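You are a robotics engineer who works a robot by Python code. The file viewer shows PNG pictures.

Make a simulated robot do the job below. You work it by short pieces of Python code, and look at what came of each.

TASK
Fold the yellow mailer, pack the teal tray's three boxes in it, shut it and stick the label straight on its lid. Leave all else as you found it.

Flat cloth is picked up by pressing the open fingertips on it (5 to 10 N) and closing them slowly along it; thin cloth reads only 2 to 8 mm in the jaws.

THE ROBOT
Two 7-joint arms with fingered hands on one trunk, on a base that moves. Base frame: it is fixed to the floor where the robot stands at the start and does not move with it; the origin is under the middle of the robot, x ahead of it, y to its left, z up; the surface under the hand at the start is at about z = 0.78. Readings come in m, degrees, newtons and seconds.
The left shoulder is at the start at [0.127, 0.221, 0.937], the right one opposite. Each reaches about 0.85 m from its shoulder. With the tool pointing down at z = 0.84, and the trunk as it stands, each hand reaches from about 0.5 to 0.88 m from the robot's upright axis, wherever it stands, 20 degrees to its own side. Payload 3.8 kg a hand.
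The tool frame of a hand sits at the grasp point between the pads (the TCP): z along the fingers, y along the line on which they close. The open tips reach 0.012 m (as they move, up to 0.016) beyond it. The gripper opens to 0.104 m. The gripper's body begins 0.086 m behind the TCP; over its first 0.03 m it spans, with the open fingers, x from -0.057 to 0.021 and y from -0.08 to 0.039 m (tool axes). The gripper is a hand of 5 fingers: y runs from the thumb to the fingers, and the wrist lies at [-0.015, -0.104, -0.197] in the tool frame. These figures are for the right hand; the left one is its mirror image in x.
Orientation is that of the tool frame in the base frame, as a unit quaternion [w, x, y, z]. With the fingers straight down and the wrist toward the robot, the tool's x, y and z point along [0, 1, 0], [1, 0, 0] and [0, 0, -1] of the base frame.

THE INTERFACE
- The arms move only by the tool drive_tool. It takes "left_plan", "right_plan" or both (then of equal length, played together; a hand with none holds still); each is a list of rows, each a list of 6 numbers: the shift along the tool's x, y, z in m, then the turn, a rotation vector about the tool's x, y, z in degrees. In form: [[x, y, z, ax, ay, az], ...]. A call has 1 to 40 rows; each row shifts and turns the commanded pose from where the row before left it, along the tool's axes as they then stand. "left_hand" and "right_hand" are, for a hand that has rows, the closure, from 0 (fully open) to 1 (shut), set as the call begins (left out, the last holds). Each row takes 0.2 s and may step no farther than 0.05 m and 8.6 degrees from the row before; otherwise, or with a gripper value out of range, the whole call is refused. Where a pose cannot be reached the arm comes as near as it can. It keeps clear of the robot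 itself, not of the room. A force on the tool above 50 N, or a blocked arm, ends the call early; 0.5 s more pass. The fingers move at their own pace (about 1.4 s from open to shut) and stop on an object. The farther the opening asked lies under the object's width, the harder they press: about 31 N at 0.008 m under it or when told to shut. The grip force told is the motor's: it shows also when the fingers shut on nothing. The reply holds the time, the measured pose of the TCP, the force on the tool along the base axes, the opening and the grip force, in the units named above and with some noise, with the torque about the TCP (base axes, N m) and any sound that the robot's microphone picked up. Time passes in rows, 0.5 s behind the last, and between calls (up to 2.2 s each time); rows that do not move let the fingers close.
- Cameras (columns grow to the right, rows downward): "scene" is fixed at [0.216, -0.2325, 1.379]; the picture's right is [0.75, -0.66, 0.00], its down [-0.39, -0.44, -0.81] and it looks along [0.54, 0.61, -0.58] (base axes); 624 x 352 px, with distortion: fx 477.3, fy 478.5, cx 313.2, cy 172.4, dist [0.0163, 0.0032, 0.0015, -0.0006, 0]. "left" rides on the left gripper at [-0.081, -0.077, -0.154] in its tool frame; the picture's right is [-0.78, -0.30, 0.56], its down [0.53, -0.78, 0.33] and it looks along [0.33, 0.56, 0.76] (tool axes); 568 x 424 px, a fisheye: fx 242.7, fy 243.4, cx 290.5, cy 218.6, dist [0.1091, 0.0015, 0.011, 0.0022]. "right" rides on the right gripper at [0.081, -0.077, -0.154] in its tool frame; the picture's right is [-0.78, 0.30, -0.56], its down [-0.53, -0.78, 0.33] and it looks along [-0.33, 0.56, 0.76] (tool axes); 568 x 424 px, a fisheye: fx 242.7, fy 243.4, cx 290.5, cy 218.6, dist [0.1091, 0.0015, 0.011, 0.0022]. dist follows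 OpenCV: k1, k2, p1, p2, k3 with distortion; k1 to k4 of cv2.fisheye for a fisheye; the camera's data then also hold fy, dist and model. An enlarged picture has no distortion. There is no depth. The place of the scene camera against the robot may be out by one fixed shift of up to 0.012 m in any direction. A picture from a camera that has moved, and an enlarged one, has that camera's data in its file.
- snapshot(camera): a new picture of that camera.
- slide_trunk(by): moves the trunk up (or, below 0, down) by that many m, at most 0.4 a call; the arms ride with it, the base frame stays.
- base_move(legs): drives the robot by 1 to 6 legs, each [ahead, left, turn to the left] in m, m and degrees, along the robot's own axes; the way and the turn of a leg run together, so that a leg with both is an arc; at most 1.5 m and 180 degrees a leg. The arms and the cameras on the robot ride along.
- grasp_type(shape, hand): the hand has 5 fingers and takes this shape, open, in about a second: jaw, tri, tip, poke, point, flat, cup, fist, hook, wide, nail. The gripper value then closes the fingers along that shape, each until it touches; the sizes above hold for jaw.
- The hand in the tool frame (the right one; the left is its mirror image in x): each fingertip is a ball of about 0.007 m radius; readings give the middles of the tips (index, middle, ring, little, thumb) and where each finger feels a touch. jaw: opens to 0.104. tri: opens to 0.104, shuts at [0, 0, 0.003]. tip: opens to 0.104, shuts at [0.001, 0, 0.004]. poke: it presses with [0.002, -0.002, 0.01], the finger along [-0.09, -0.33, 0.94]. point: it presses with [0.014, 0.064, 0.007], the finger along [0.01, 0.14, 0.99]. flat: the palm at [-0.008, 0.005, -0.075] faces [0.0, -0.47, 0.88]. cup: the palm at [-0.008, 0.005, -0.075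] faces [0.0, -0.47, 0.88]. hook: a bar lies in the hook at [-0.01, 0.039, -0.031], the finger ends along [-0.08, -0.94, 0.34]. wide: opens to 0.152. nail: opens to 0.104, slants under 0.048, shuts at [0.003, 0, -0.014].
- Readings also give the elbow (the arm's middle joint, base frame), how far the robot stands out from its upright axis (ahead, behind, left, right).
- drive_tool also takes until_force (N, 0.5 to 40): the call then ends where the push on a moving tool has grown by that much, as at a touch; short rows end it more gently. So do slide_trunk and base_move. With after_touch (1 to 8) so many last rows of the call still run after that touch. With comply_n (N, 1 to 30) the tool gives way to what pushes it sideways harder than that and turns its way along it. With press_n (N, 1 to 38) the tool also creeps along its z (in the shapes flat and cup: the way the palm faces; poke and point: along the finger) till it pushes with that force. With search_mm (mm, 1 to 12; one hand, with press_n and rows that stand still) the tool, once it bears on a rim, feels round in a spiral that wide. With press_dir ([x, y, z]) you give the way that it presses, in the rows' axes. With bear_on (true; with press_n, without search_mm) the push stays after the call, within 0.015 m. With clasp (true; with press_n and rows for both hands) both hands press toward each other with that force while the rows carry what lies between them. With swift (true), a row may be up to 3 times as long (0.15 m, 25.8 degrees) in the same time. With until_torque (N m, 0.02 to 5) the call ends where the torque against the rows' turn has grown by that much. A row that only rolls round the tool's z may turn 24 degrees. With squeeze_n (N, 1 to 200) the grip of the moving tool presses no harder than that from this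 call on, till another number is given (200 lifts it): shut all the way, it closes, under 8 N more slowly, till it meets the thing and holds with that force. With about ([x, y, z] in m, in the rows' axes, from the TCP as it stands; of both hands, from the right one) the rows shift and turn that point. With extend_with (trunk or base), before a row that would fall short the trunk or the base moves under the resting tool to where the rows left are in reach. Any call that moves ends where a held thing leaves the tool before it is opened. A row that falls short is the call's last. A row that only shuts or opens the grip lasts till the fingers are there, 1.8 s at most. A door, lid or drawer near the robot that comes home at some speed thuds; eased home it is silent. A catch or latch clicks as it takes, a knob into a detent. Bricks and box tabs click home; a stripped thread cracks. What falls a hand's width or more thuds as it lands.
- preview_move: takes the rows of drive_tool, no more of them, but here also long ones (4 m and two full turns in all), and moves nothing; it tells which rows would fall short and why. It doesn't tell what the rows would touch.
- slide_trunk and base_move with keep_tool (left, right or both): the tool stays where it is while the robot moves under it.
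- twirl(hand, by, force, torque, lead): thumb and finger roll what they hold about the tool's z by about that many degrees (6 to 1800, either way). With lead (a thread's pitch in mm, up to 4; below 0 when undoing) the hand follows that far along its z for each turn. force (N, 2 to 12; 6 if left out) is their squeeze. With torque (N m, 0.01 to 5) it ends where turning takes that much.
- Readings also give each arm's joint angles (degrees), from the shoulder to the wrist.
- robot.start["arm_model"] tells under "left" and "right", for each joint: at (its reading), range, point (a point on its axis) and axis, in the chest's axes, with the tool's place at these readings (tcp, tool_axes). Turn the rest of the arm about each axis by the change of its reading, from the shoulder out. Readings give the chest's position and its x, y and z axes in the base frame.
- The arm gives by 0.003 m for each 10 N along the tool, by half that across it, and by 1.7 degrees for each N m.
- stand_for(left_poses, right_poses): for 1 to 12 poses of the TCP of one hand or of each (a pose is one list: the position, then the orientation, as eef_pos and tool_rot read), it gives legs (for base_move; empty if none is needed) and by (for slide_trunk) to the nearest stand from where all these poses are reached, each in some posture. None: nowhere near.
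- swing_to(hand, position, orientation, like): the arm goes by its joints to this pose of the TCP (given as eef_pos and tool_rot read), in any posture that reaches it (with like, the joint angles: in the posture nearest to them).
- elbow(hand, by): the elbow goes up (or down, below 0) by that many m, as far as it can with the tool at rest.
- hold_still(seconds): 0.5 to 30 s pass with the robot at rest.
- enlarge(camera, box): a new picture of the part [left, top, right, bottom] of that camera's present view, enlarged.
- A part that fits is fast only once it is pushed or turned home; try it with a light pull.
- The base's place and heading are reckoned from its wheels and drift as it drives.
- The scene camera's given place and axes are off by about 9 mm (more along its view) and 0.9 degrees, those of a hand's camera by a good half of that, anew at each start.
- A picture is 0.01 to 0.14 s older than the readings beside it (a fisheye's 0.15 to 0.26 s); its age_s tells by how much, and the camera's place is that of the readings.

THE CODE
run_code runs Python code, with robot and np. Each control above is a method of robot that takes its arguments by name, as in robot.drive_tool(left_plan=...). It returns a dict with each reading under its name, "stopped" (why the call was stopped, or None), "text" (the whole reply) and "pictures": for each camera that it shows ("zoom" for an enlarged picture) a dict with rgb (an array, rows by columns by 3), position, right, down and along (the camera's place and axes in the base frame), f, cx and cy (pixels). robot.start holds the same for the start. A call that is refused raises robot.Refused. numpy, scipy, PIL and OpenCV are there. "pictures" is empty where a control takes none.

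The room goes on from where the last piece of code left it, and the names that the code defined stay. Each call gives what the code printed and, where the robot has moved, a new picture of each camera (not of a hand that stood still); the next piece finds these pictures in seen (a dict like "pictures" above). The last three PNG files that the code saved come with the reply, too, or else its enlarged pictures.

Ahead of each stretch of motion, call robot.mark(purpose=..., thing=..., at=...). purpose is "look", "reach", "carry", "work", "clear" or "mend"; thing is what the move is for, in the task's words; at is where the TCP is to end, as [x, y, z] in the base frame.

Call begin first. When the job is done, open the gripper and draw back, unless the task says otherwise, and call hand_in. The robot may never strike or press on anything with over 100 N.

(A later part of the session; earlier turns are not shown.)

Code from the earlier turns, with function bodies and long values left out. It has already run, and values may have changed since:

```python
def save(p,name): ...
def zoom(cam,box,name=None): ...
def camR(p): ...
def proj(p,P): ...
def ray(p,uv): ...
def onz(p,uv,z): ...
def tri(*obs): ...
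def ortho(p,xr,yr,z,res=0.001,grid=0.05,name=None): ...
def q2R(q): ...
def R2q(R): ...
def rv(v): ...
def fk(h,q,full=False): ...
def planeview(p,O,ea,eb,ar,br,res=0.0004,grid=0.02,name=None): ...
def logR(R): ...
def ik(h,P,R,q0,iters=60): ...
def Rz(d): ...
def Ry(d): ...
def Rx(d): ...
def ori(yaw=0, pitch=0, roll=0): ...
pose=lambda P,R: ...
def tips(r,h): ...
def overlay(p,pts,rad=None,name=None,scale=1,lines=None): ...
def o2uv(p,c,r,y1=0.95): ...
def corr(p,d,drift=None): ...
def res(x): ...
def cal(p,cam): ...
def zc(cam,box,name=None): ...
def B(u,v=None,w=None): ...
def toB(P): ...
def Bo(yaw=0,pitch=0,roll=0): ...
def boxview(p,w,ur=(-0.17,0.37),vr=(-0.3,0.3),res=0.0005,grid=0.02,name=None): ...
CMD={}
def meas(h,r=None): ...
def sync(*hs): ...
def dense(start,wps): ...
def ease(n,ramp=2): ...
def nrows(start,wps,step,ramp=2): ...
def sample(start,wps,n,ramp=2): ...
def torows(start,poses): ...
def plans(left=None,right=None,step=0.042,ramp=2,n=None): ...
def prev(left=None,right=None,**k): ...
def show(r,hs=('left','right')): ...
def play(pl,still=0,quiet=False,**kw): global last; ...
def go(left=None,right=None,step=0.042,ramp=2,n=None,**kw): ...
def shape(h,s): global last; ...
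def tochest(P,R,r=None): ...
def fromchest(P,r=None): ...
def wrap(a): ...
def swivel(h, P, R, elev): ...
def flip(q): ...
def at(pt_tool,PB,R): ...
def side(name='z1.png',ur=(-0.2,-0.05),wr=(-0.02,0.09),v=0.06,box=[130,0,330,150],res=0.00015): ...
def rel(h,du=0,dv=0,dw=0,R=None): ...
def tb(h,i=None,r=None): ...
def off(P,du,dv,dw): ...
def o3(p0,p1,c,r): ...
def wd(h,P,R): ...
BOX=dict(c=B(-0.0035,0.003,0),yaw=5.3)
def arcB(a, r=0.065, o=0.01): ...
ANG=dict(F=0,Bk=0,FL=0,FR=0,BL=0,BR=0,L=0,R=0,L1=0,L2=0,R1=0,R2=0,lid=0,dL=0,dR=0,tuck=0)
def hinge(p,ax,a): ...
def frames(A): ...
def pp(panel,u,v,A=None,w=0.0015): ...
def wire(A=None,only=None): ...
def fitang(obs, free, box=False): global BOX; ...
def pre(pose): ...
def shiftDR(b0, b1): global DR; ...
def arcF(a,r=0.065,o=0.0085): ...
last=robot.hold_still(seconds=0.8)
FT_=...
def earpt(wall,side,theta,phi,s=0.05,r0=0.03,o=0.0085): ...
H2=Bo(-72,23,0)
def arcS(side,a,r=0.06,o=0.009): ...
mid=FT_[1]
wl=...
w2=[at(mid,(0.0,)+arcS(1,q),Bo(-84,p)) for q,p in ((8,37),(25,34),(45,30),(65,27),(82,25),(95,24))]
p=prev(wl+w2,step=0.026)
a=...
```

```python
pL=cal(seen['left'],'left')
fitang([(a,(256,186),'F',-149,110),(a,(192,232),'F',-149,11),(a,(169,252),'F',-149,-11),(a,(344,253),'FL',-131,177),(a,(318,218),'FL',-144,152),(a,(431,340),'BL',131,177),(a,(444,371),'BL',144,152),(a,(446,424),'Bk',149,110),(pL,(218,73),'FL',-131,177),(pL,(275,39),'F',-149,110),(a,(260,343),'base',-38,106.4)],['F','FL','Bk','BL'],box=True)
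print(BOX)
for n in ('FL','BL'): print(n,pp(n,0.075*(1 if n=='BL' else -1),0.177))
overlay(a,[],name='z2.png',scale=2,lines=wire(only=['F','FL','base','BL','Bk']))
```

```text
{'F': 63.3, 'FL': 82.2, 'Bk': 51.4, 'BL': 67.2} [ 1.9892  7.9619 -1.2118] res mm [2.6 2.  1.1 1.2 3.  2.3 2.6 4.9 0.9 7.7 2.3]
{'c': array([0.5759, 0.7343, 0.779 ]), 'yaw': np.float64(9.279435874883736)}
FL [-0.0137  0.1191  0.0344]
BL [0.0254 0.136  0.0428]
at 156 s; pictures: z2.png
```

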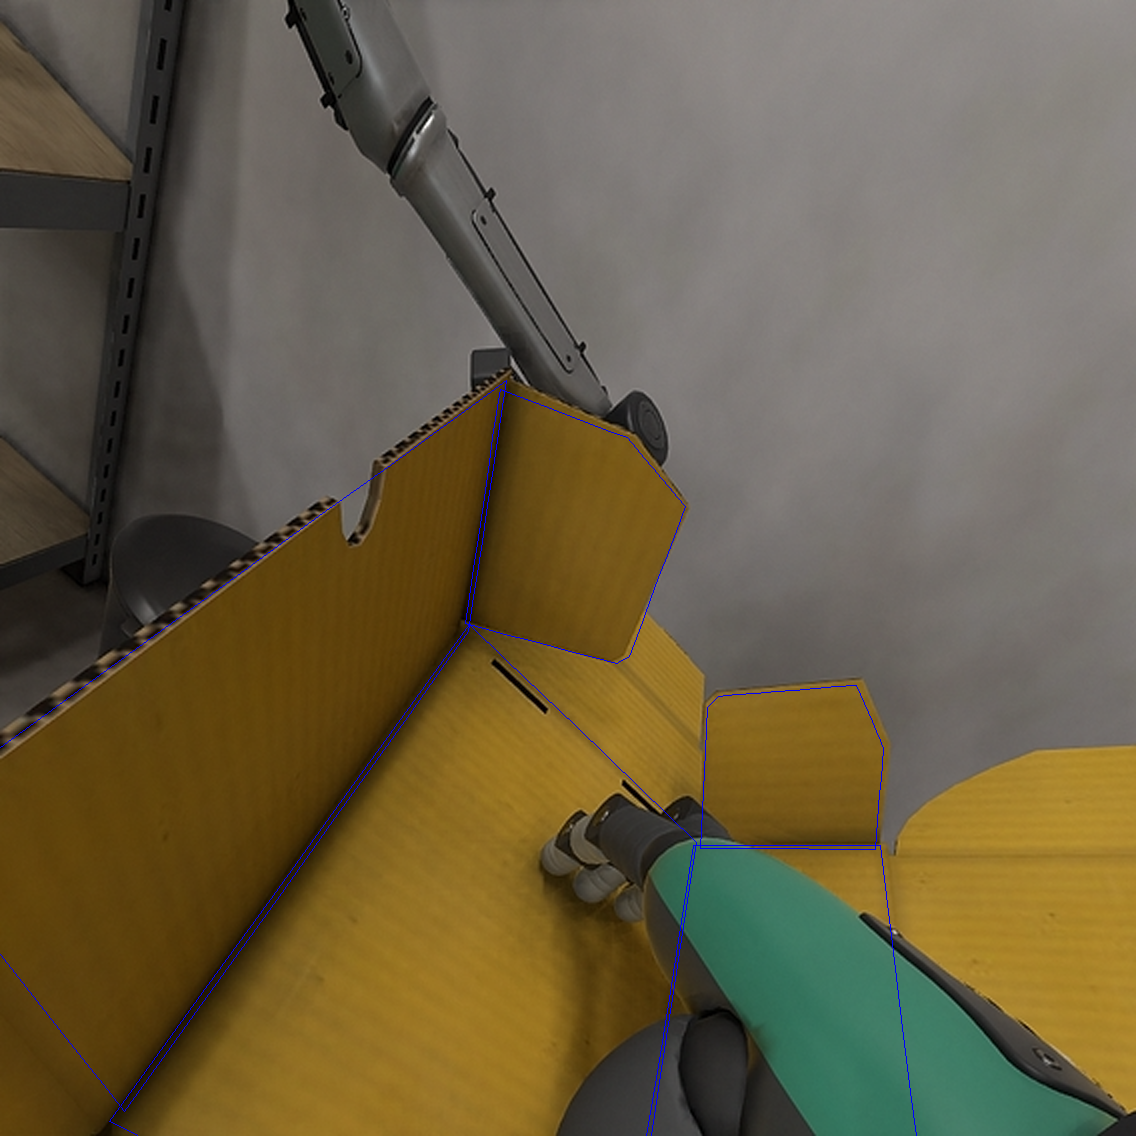

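```python
BOX=dict(c=np.array([0.5755,0.7275,0.779]),yaw=10.1)
w2=[at(mid,(0.0,)+arcS(1,q),Bo(-84,p)) for q,p in ((8,37),(25,34),(45,30),(65,27),(82,25),(93,24))]
robot.mark(purpose='work',thing='left side wall of the yellow mailer',at=list(map(float,w2[-1][0])))
r=go(left=w2,step=0.016,still=3); print(tb('left'))
a=zc('right',[150,0,470,220]); ANG.update(F=64,FL=90,BL=90,Bk=54,L=91); overlay(a,[],name='z2.png',scale=2,lines=wire(only=['F','FL','base','BL','L','L2','Bk']))
```

```text
t 159.4 stopped: None
  > left_mean force: [-0.62, 2.54, -0.78]
  > left_touch: [-, [0.0057, 0.1158, -0.0204], -, -, -]
  > right_mean force: [0.08, -1.45, 23.65]
  > right_touch: [-, [-0.0076, 0.0873, -0.0061], -, -, [-0.0004, -0.0839, -0.0103]]
  > left joints allow a turn about the tool's z of: [120.0, -150.0]
  left B [-0.0221  0.2082  0.0046] F(B) [-1.4  2.9 -1.4] w 0.0002 g 0.1 q [27.3, 39.5, -5.3, 90.3, 99.0, -83.3, -72.5] err [-2.3  1.6  2.9] 0.2
[[-0.0256  0.1302  0.0626]
 [-0.0031  0.1214  0.0678]
 [ 0.018   0.1335  0.0653]
 [ 0.038   0.1596  0.0692]
 [-0.0586  0.1709  0.0703]]
at 159 s; pictures: scene, left, z2.png
```

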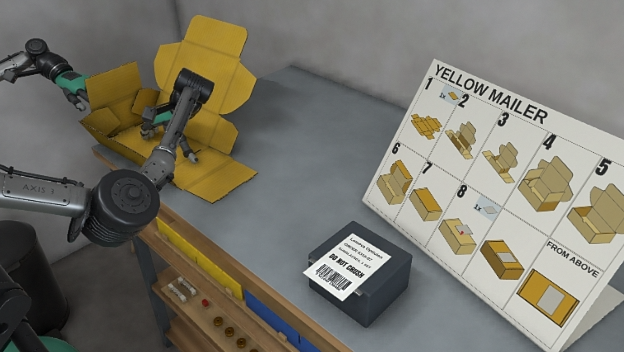

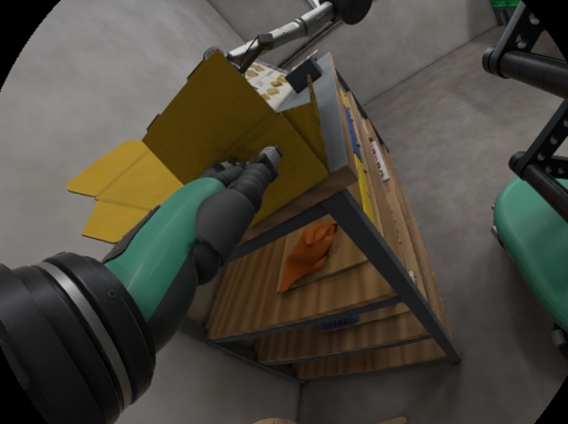

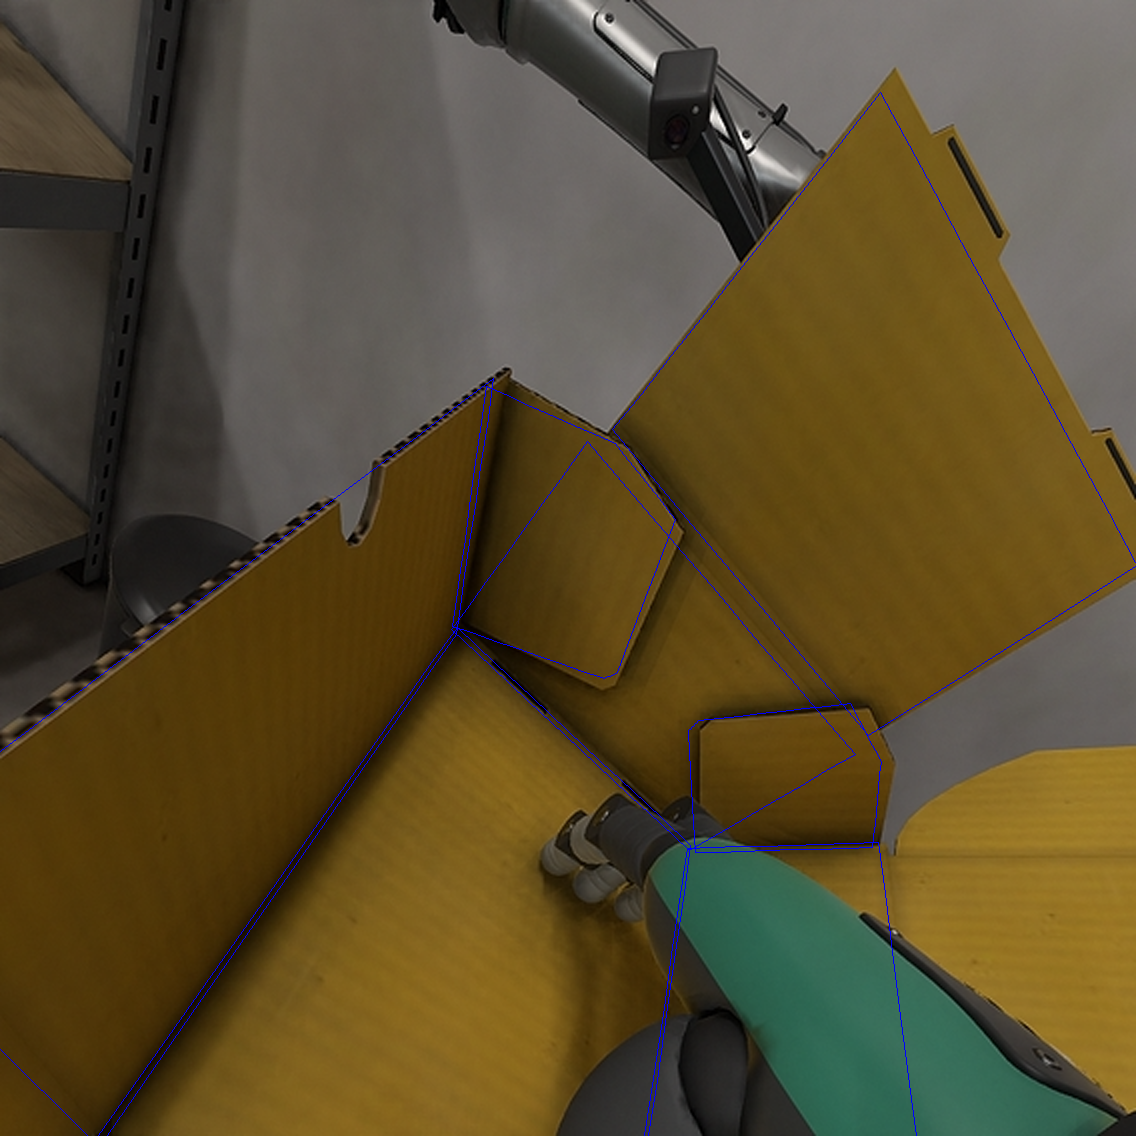

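```python
sync('left')
wl=[at(mid,(-0.008,)+arcS(1,70),Bo(-84,25)),at(mid,(-0.03,)+arcS(1,42),Bo(-82,27)),at(mid,(-0.13,0.185,0.05),Bo(-72,24)),(B(-0.16,0.20,0.10),Bo(-45,8)),(B(-0.10,0.085,0.135),Bo(-12,-3))]
print([wd('left',*w) for w in wl])
for P,R in plans(wl)['left']: print(np.array([toB(P+R@FT_[i]) for i in (1,3,4)]).round(3).tolist())
p=prev(wl+[(B(-0.0735,0.04,0.052),Bo(0,0))])
```

```text
[0.487, 0.481, 0.364, 0.221, 0.29]
[[-0.004, 0.133, 0.06], [0.036, 0.172, 0.064], [-0.061, 0.184, 0.065]]
[[-0.015, 0.152, 0.045], [0.026, 0.192, 0.048], [-0.071, 0.202, 0.049]]
[[-0.044, 0.167, 0.035], [-0.006, 0.208, 0.037], [-0.103, 0.214, 0.038]]
[[-0.08, 0.174, 0.037], [-0.044, 0.217, 0.04], [-0.141, 0.219, 0.041]]
[[-0.115, 0.181, 0.043], [-0.081, 0.226, 0.046], [-0.178, 0.223, 0.048]]
[[-0.126, 0.184, 0.053], [-0.096, 0.232, 0.058], [-0.193, 0.219, 0.061]]
[[-0.115, 0.177, 0.071], [-0.09, 0.227, 0.077], [-0.185, 0.204, 0.082]]
[[-0.104, 0.164, 0.096], [-0.084, 0.216, 0.104], [-0.176, 0.183, 0.111]]
[[-0.092, 0.149, 0.119], [-0.078, 0.203, 0.13], [-0.165, 0.16, 0.137]]
[[-0.081, 0.136, 0.133], [-0.072, 0.19, 0.146], [-0.154, 0.138, 0.154]]
[[-0.067, 0.126, 0.14], [-0.064, 0.18, 0.154], [-0.139, 0.119, 0.163]]
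[[-0.051, 0.114, 0.145], [-0.053, 0.169, 0.16], [-0.12, 0.099, 0.171]]
[[-0.032, 0.102, 0.149], [-0.04, 0.155, 0.165], [-0.099, 0.078, 0.177]]
[[-0.013, 0.088, 0.15], [-0.027, 0.14, 0.168], [-0.075, 0.056, 0.179]]
[[0.0, 0.078, 0.149], [-0.017, 0.129, 0.168], [-0.059, 0.041, 0.179]]
[[0.007, 0.073, 0.148], [-0.012, 0.123, 0.167], [-0.05, 0.034, 0.179]]
18 rows: left hand would fall short: row 9, 10, 11, 12, 13, 14, 15, 16 (row 9: joint 4 at its end (1 is at the shoulder); short by 0.013 m and 3.0 degrees; another posture of the arm reaches the last pose; with extend_with the robot looks for a place from which the rows are in reach)
left fingertips at the last pose, as now bent (base frame): [[0.592, 0.758, 0.851], [0.601, 0.781, 0.852], [0.587, 0.801, 0.854], [0.563, 0.82, 0.867], [0.56, 0.723, 0.877]]
at 159 s; pictures: scene
```

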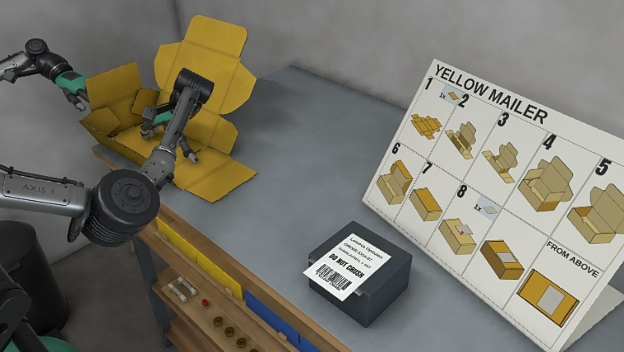

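```python
wl=[at(mid,(-0.008,)+arcS(1,70),Bo(-84,25)),at(mid,(-0.03,)+arcS(1,42),Bo(-82,27)),at(mid,(-0.135,0.18,0.05),Bo(-78,24)),(B(-0.165,0.20,0.08),Bo(-72,10)),(B(-0.135,0.11,0.125),Bo(-52,-2)),(B(-0.085,0.055,0.125),Bo(-12,-4))]
print([wd('left',*w) for w in wl])
p=prev(wl+[(B(-0.0735,0.04,0.052),Bo(0,0))])
if 'every row' in p['text']:
    robot.mark(purpose='reach',thing='front wall of the yellow mailer',at=list(map(float,B(-0.0735,0.04,0.052))))
    r=go(left=wl); shape('left','jaw')
    a=zc('right',[150,0,470,220]); ANG.update(F=64,FL=80,BL=70,Bk=54,L=48); overlay(a,[],name='z2.png',scale=2,lines=wire(only=['F','FL','base','BL','L','L2','Bk']))
```

```text
[0.487, 0.481, 0.38, 0.281, 0.272, 0.319]
20 rows: every row is in reach
left fingertips at the last pose, as now bent (base frame): [[0.592, 0.758, 0.851], [0.601, 0.781, 0.851], [0.587, 0.801, 0.854], [0.563, 0.82, 0.867], [0.56, 0.723, 0.877]]
t 163.6 stopped: None
  > right_touch: [-, [-0.008, 0.0863, -0.006], -, -, [-0.0006, -0.0844, -0.0098]]
  > left joints allow a turn about the tool's z of: [230.0, -130.0]
  left B [-0.0842  0.0532  0.1235] F(B) [0.8 0.2 0.4] w 0.0002 g 0.0 q [64.4, 34.6, -49.7, 129.6, 41.6, -106.4, 58.4] err [ 0.8 -1.8 -1.5] 0.2
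left jaw [[-0.0066, 0.0602, 0.0018], [0.0118, 0.0618, 0.0039], [0.0276, 0.0651, -0.0021], [0.0434, 0.0588, -0.0208], [-0.011, -0.0529, 0.0036]] 0.0971
at 165 s; pictures: scene, left, z2.png
```

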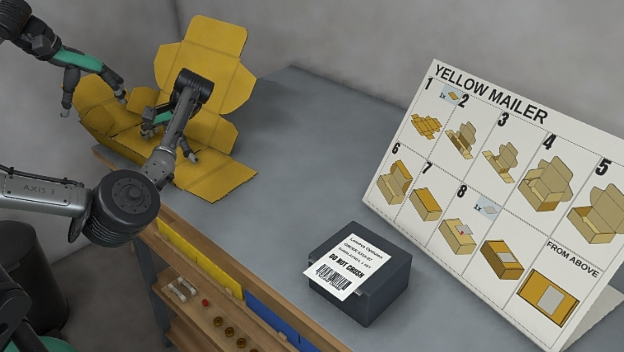

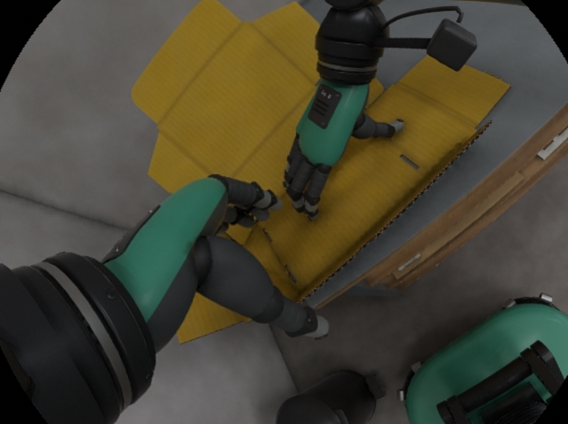

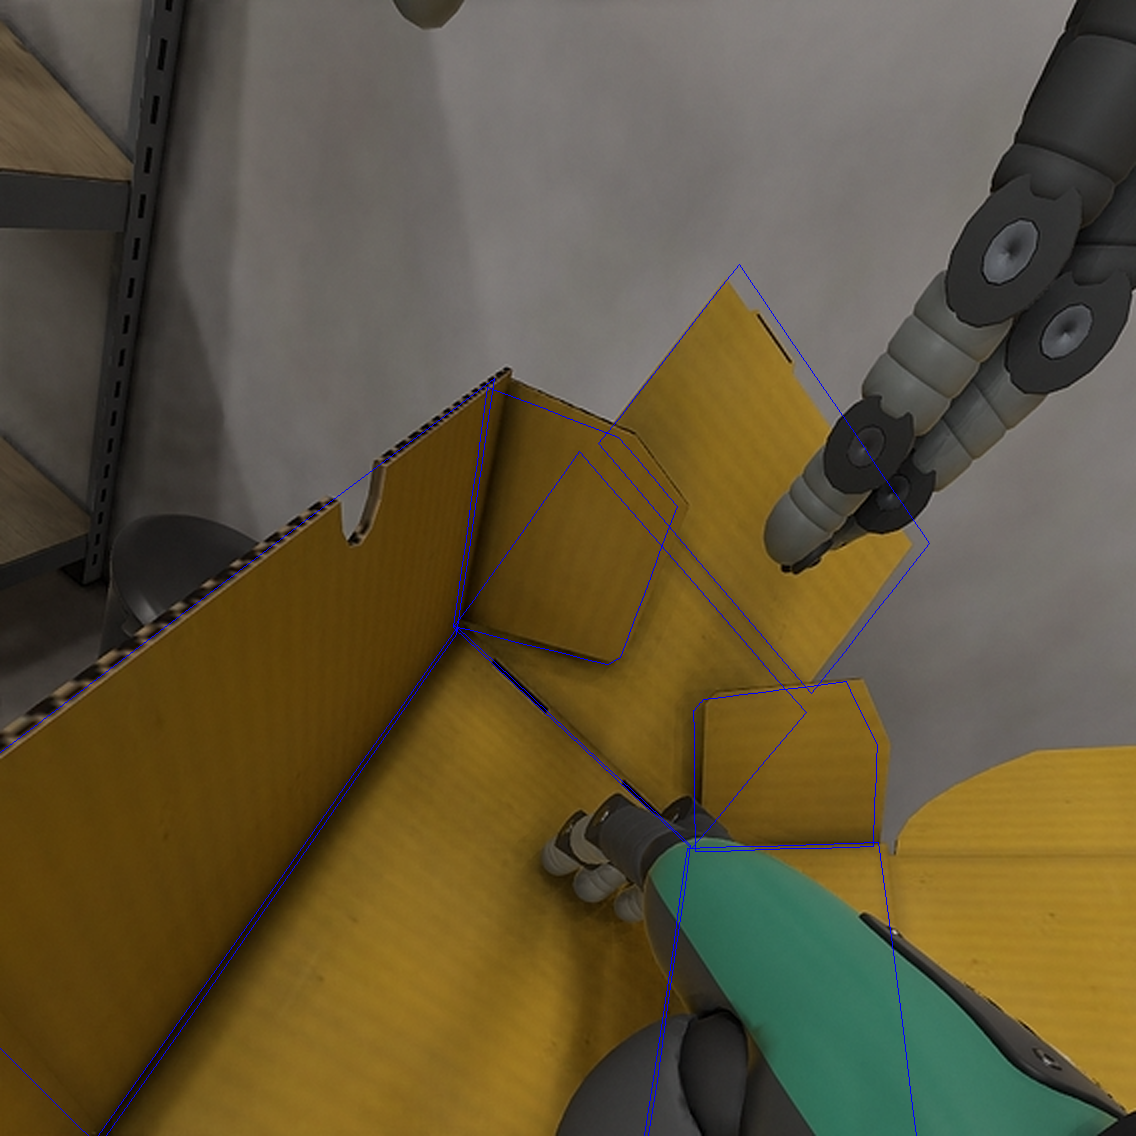

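```python
r=go(left=[(B(-0.088,0.043,0.085),Bo(-2,0)),(B(-0.087,0.04,0.05),Bo(0,0))],step=0.025,left_hand=0.33,quiet=True); print(tb('left'))
robot.mark(purpose='work',thing='front wall of the yellow mailer, to hold it upright',at=list(map(float,B(-0.074,0.04,0.05))))
pl=plans(left=[(B(-0.074,0.04,0.05),Bo(0,0))],n=4,ramp=0)
r=play(pl,still=4,left_hand=1.0,squeeze_n=28); print(tb('left'))
r=play({'left':[]},still=5,press_n=8,bear_on=True); print(tb('left'))
a=zc('right',[150,0,470,220]); ANG.update(F=90,FL=87,BL=70,Bk=54,L=46); overlay(a,[],name='z2.png',scale=2,lines=wire(only=['F','FL','base','BL','L','L2','Bk']))
```

```text
[[-0.0447  0.0321  0.0459]
 [-0.0448  0.0499  0.0446]
 [-0.0432  0.0663  0.0488]
 [-0.042   0.0812  0.0625]
 [-0.1282  0.0383  0.046 ]]
t 168.6 stopped: None
  > left_mean force: [-0.22, -0.17, 0.03]
  > left_touch: [-, -, -, -, [0.0004, -0.012, 0.001]]
  > right_mean force: [0.2, -0.41, 23.41]
  > right_touch: [-, [-0.0082, 0.0868, -0.0065], -, -, [0.0, -0.0839, -0.0098]]
  > left joints allow a turn about the tool's z of: [240.0, -90.0]
  left B [-0.0748  0.039   0.049 ] F(B) [-0.3 -0.   1. ] w 0.0159 g 0.1 q [58.8, 32.9, -60.6, 126.6, 23.7, -102.9, 71.0] err [-0.8 -1.  -1. ] 0.2
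[[-0.0632  0.0327  0.0443]
 [-0.0624  0.0501  0.0453]
 [-0.0637  0.0664  0.0481]
 [-0.061   0.082   0.0607]
 [-0.0942  0.0392  0.0455]]
t 170.1 stopped: None
  > left_mean force: [-0.15, 0.13, 3.77]
  > left_touch: [[-0.0054, -0.0028, 0.0041], [0.0129, -0.0029, 0.0034], [0.0265, -0.004, 0.0013], -, [-0.0005, -0.0073, 0.0008]]
  > right_mean force: [0.91, -1.01, 23.66]
  > right_touch: [-, [-0.0084, 0.0874, -0.0056], -, -, [-0.0008, -0.0839, -0.0099]]
  > left joints allow a turn about the tool's z of: [240.0, -20.0]
  left B [-0.0731  0.0382  0.0417] F(B) [ 1.  -0.9  7.7] w 0.0 g 27.8 q [58.0, 33.2, -61.2, 126.3, 22.6, -101.5, 71.1] err [0. 0. 0.] 0.0
[[-0.0728  0.0327  0.0393]
 [-0.0722  0.0501  0.0397]
 [-0.072   0.0658  0.0414]
 [-0.0718  0.0804  0.0535]
 [-0.0836  0.0387  0.0395]]
at 170 s; pictures: scene, left, z2.png
```

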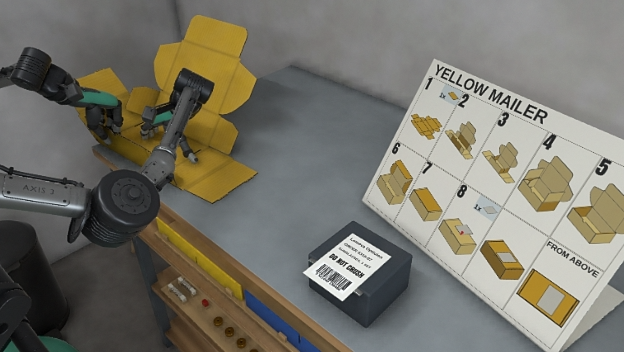

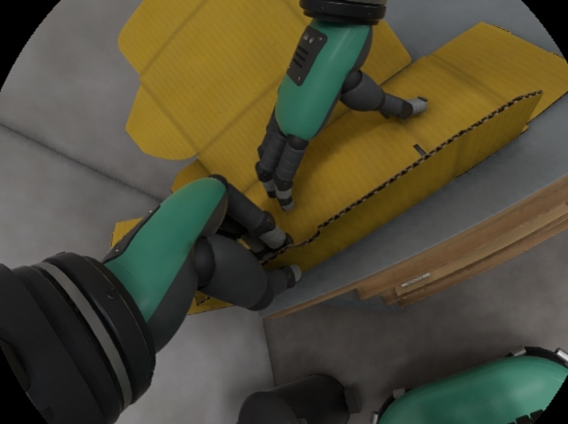

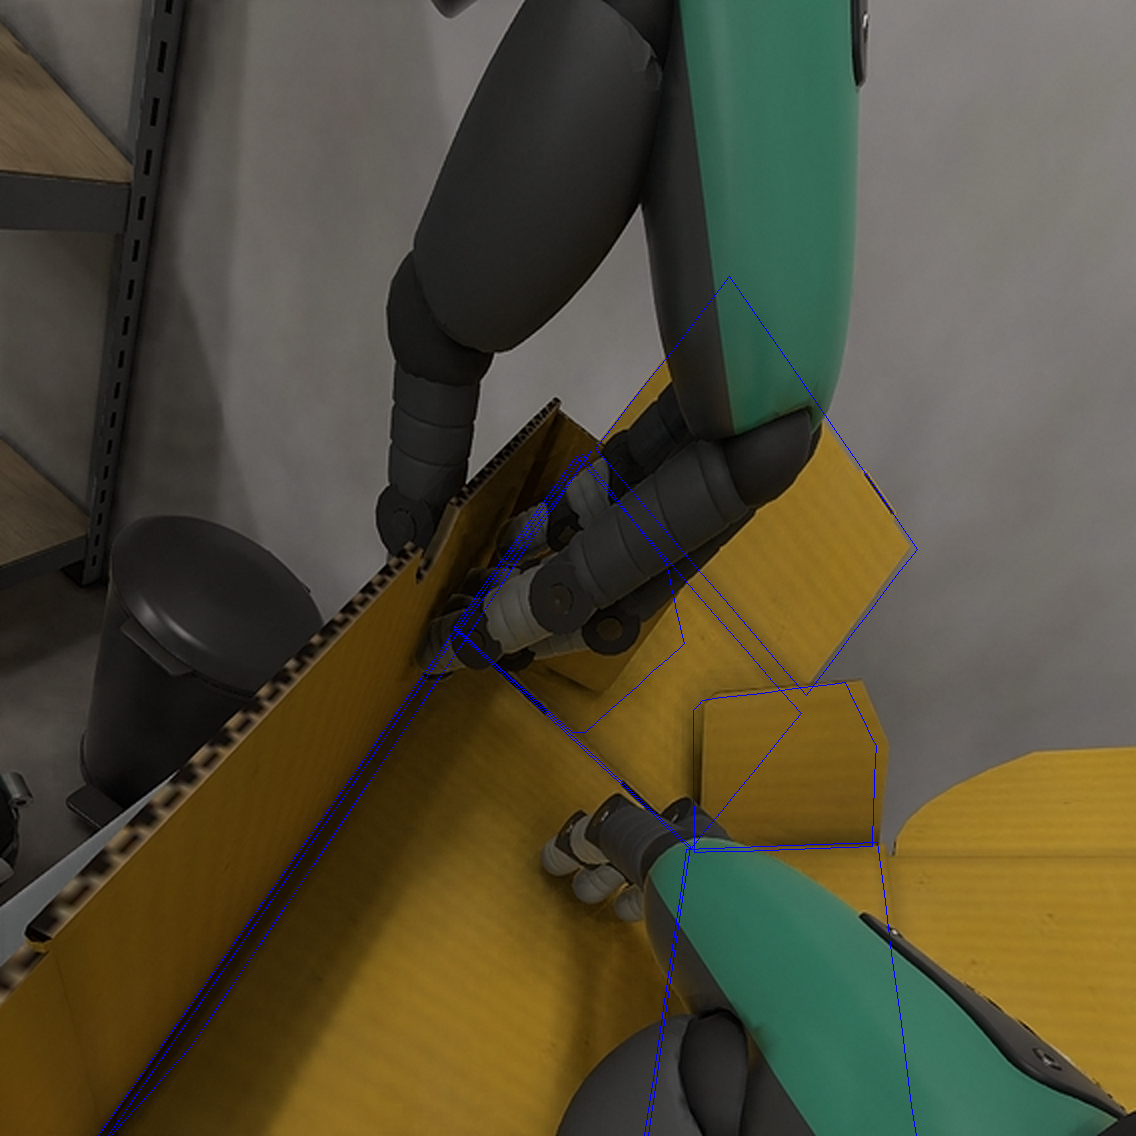

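```python
fitang([(a,(279,200),'F',-149,110),(a,(229,250),'F',-149,11),(a,(208,273),'F',-149,-11),(a,(22,470),'F',-149,-110)],['F'])
CMD['left']=(CMD['left'][0],Bo(0,0))
r=go(left=[rel('left',0.0055,0,0)],n=3,ramp=0,still=2,press_n=8,bear_on=True); print(tb('left'))
a=zc('right',[150,0,470,220]); ANG.update(F=88); overlay(a,[],name='z2.png',scale=2,lines=wire(only=['F','FL','base','BL','L','L2','Bk']))
```

```text
{'F': 78.4} [] res mm [3.2 5.  3.6 2.7]
t 171.4 stopped: None
  > left_mean force: [-2.4, 0.47, 8.05]
  > left_touch: [[-0.0054, -0.004, 0.0033], [0.0101, -0.004, 0.0031], [0.0267, -0.0042, 0.0005], -, [0.0004, -0.0071, 0.0012]]
  > right_mean force: [1.13, -0.01, 22.3]
  > right_touch: [-, [-0.0087, 0.0871, -0.0062], -, -, [0.0004, -0.0845, -0.01]]
  > left joints allow a turn about the tool's z of: [240.0, -20.0]
  left B [-0.0699  0.0397  0.042 ] F(B) [-2.6  0.1  8.2] w 0.0005 g 28.0 q [58.3, 33.0, -60.9, 125.4, 23.0, -101.2, 70.5] err [0. 0. 0.] 0.0
[[-0.0698  0.0339  0.0384]
 [-0.0682  0.0497  0.0405]
 [-0.0688  0.0673  0.0418]
 [-0.0686  0.0818  0.054 ]
 [-0.0804  0.0401  0.0399]]
at 171 s; pictures: scene, left, z2.png
```

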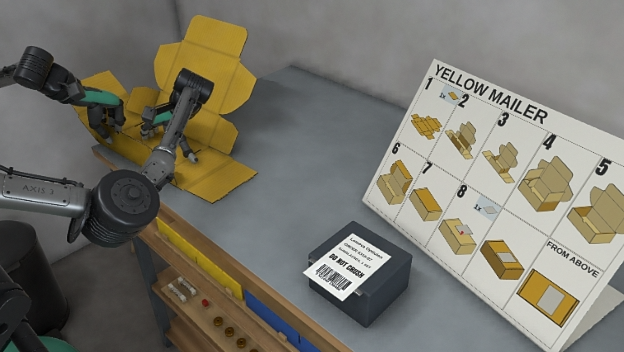

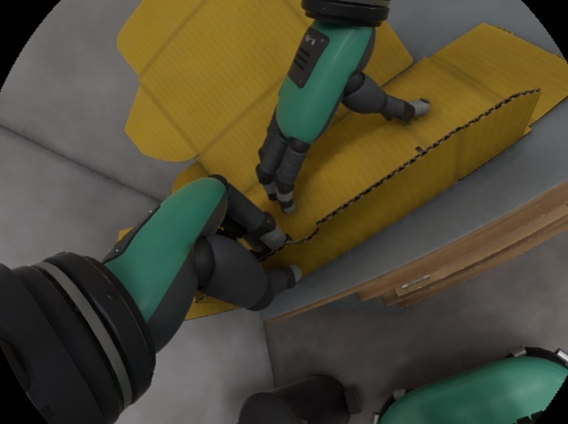

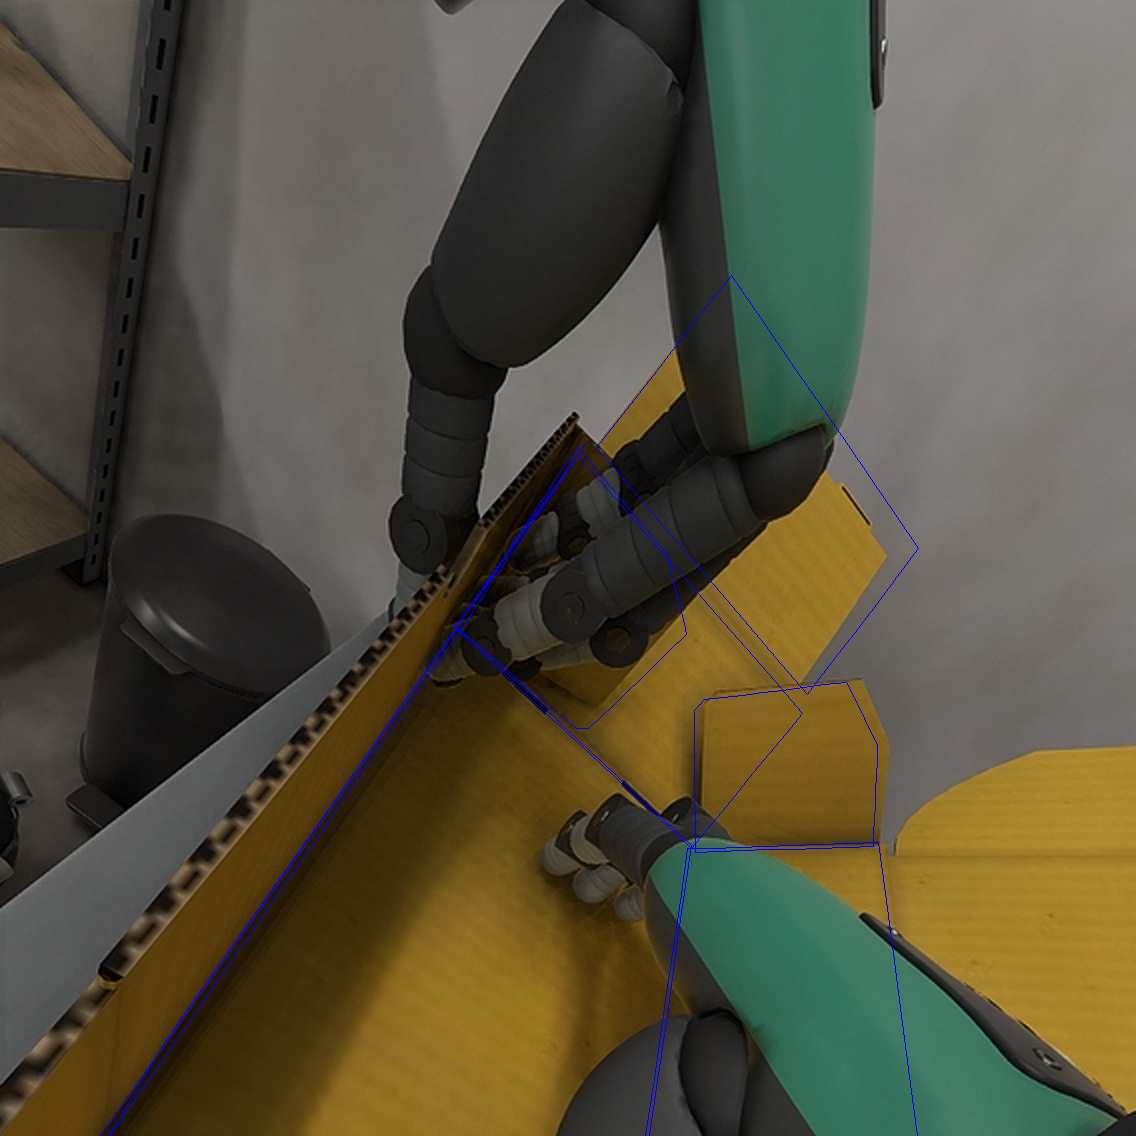

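```python
z=zc('right',[270,70,350,150],'z1.png')
fitang([(a,(288,206),'F',-149,110),(a,(240,263),'F',-149,11),(a,(222,285),'F',-149,-11),(a,(55,490),'F',-149,-110),(a,(296,353),'FL',-76,175),(a,(443,277),'L2',65.5,273)],['F','FL','L'])
print(pp('FL',-0.076,0.175))
overlay(z,[],name='z1.png',scale=2,lines=wire(only=['F','FL','base','BL','L']))
z2=zc('left',[100,170,300,340],'z2.png')
```

```text
{'F': 82.7, 'FL': 79.0, 'L': 40.1} [] res mm [3.4 3.6 3.  2.1 0.4 2.5]
[-0.0088  0.1224  0.014 ]
at 171 s; pictures: z1.png, z2.png
```

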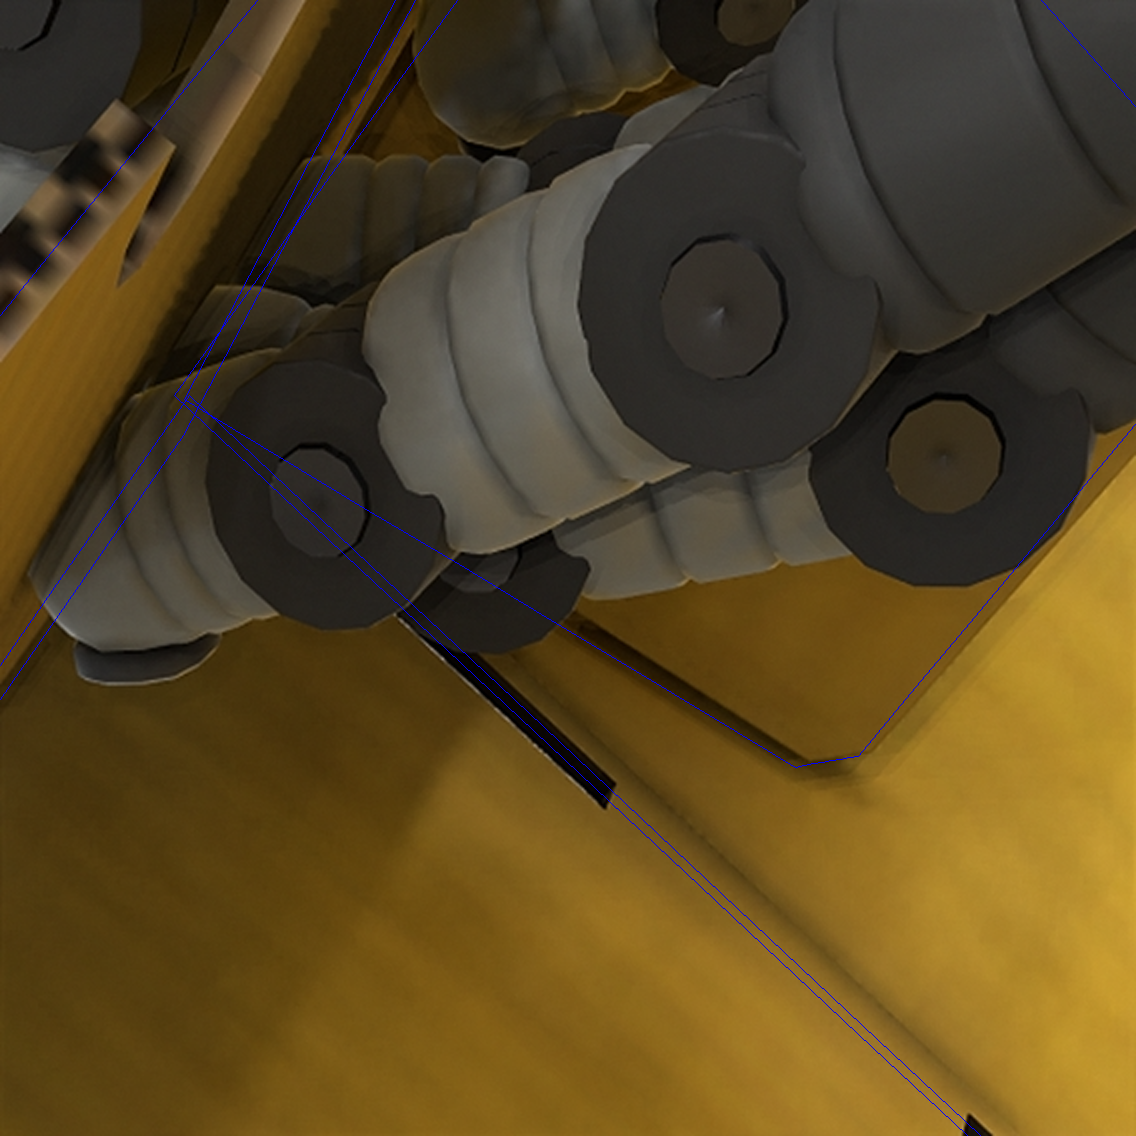

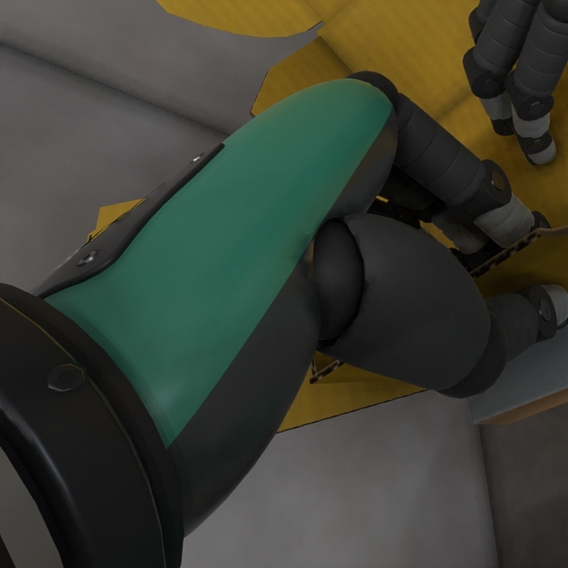

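```python
BOX['c'][2]=0.780; BOX['c']=B(0,0.002,0)
FR_=FT_*np.array([-1,1,1])
CMD['right']=(meas('right')[0]+np.array([0,0,-0.007]),Bo(90))
robot.mark(purpose='reach',thing='front right ear of the yellow mailer',at=list(map(float,B(-0.1,-0.25,0.0))))
r=go(right=[rel('right',0,-0.004,0.025),(B(0.0,-0.17,0.035),Bo(89,6)),(B(-0.02,-0.285,0.035),Bo(87,16))])
shape('right','flat'); sync('right')
H=Bo(86,23,0)
wr=[at(FR_[2],(-0.075,-0.208,0.05),H),at(FR_[2],(-0.097,-0.19,0.044),H),at(FR_[2],(-0.096,-0.166,0.04),H)]
wr+=[at(FR_[2],earpt('F',-1,84,0,r0=0.036),H),at(FR_[2],earpt('F',-1,85,30,r0=0.036),H),at(FR_[2],earpt('F',-1,85,60,r0=0.036),H),at(FR_[1],earpt('F',-1,84,90,r0=0.036),H),at(FR_[0],earpt('F',-1,83,120,0.047,0.036),Bo(90,23)),at(FR_[0],earpt('F',-1,83,142,0.047,0.036),Bo(97,23)),at(FR_[0],earpt('F',-1,83,158,0.046,0.036),Bo(101,23))]
for w in wr: print(toB(w[0]+w[1]@FR_[1]),toB(w[0]+w[1]@FR_[4]),wd('right',*w))
p=prev(right=wr,step=0.02); print(tb('left'),last['left_ft_force'])
```

```text
t 173.7 stopped: None
  > left_touch: [[-0.0053, -0.003, 0.0034], [0.0102, -0.0029, 0.0034], [0.0277, -0.0036, 0.0003], -, [0.0002, -0.0069, 0.0014]]
  > right joints allow a turn about the tool's z of: [240.0, -90.0]
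  right B [-0.017  -0.287   0.0324] F(B) [ 0.1  0.7 -1.2] w 0.1513 g 0.0 q [53.7, 45.1, -26.7, 70.8, 104.0, -94.3, -81.7] err [ 3.  -2.  -2.6] 1.0
right flat [[0.0109, 0.0945, -0.0232], [-0.0102, 0.1038, -0.0174], [-0.0323, 0.0955, -0.0215], [-0.0536, 0.0766, -0.0372], [0.0532, 0.049, -0.045]] 0.0961
[-0.0971 -0.1953  0.0495] [-0.1513 -0.248   0.0562] 0.479
[-0.1191 -0.1773  0.0435] [-0.1733 -0.23    0.0502] 0.455
[-0.1181 -0.1533  0.0395] [-0.1723 -0.206   0.0462] 0.446
[-0.1058 -0.1473  0.0359] [-0.16   -0.2     0.0426] 0.454
[-0.0791 -0.1449  0.0384] [-0.1333 -0.1976  0.0451] 0.474
[-0.0578 -0.1297  0.0403] [-0.112  -0.1824  0.047 ] 0.485
[-0.0255 -0.1185  0.0425] [-0.0797 -0.1712  0.0493] 0.508
[-0.0088 -0.0808  0.0448] [-0.0592 -0.1371  0.0515] 0.527
[-0.0198 -0.0625  0.0436] [-0.0629 -0.1245  0.0504] 0.541
[-0.0314 -0.0534  0.0423] [-0.0701 -0.1183  0.0491] 0.545
21 rows: every row is in reach
right fingertips at the last pose, as now bent (base frame): [[0.538, 0.651, 0.821], [0.553, 0.669, 0.82], [0.578, 0.667, 0.82], [0.606, 0.653, 0.826], [0.517, 0.589, 0.823]]
[[-0.0679  0.0306  0.0381]
 [-0.0659  0.0462  0.0379]
 [-0.0671  0.0638  0.0403]
 [-0.0671  0.0787  0.0529]
 [-0.079   0.0371  0.0389]] [-1.4, 0.4, 8.7]
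at 175 s; pictures: scene, right
```

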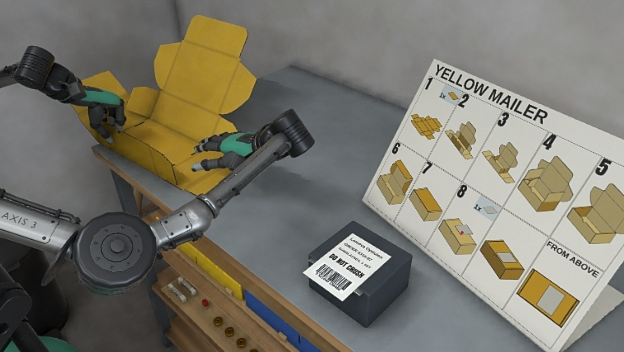

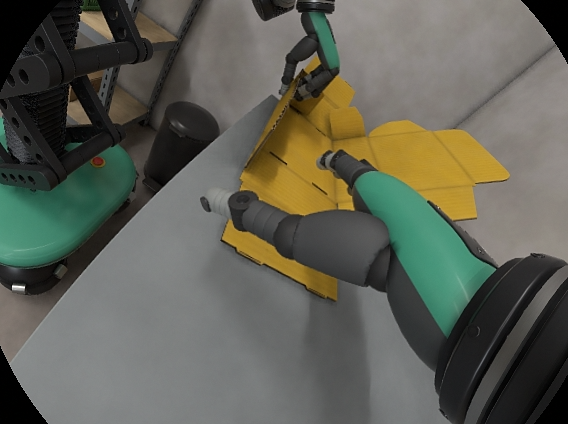

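```python
a=zc('scene',[60,60,280,220]); overlay(a,[],name='z1.png',scale=2,lines=wire())
wr[-1]=at(FR_[0],earpt('F',-1,83,155,0.045,0.036),Bo(101,23))
robot.mark(purpose='work',thing='front right ear of the yellow mailer',at=list(map(float,wr[-1][0])))
r=go(right=wr,step=0.02,still=3); print(tb('right'),last['right_fingertips'])
b=zc('left',[250,60,568,290]); ANG.update(F=83,FR=150); overlay(b,[],name='z2.png',scale=2,lines=wire(only=['F','FR','base','BR','R','R2','Bk']))
```

```text
t 179.9 stopped: None
  > left_mean force: [-17.71, 20.59, 6.8]
  > left_touch: [[-0.0083, -0.0029, 0.0031], -, -, -, [-0.0036, -0.0108, 0.0026]]
  > right_mean force: [18.89, -19.04, -1.78]
  > right_touch: [-, -, [-0.0386, 0.1108, -0.0322], [-0.082, 0.0703, -0.0393], -]
  > right joints allow a turn about the tool's z of: [240.0, -90.0]
  right B [-0.0169 -0.1551 -0.0169] F(B) [ 15.5 -20.7  -0.9] w 0.0003 g 0.1 q [52.3, 31.0, -31.7, 67.0, 104.2, -90.9, -85.2] err [ 5.9 -8.6 -0.9] 4.9
[[-0.0369 -0.0805  0.0461]
 [-0.0152 -0.0659  0.0442]
 [ 0.0103 -0.0715  0.0543]
 [ 0.0623 -0.1008  0.0454]
 [-0.0586 -0.1283  0.0507]] [[0.0127, 0.0957, -0.0248], [-0.0106, 0.106, -0.0186], [-0.035, 0.1028, -0.0319], [-0.0835, 0.0676, -0.0396], [0.0399, 0.0565, -0.0473]]
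at 180 s; pictures: scene, right, left, z1.png, z2.png
```

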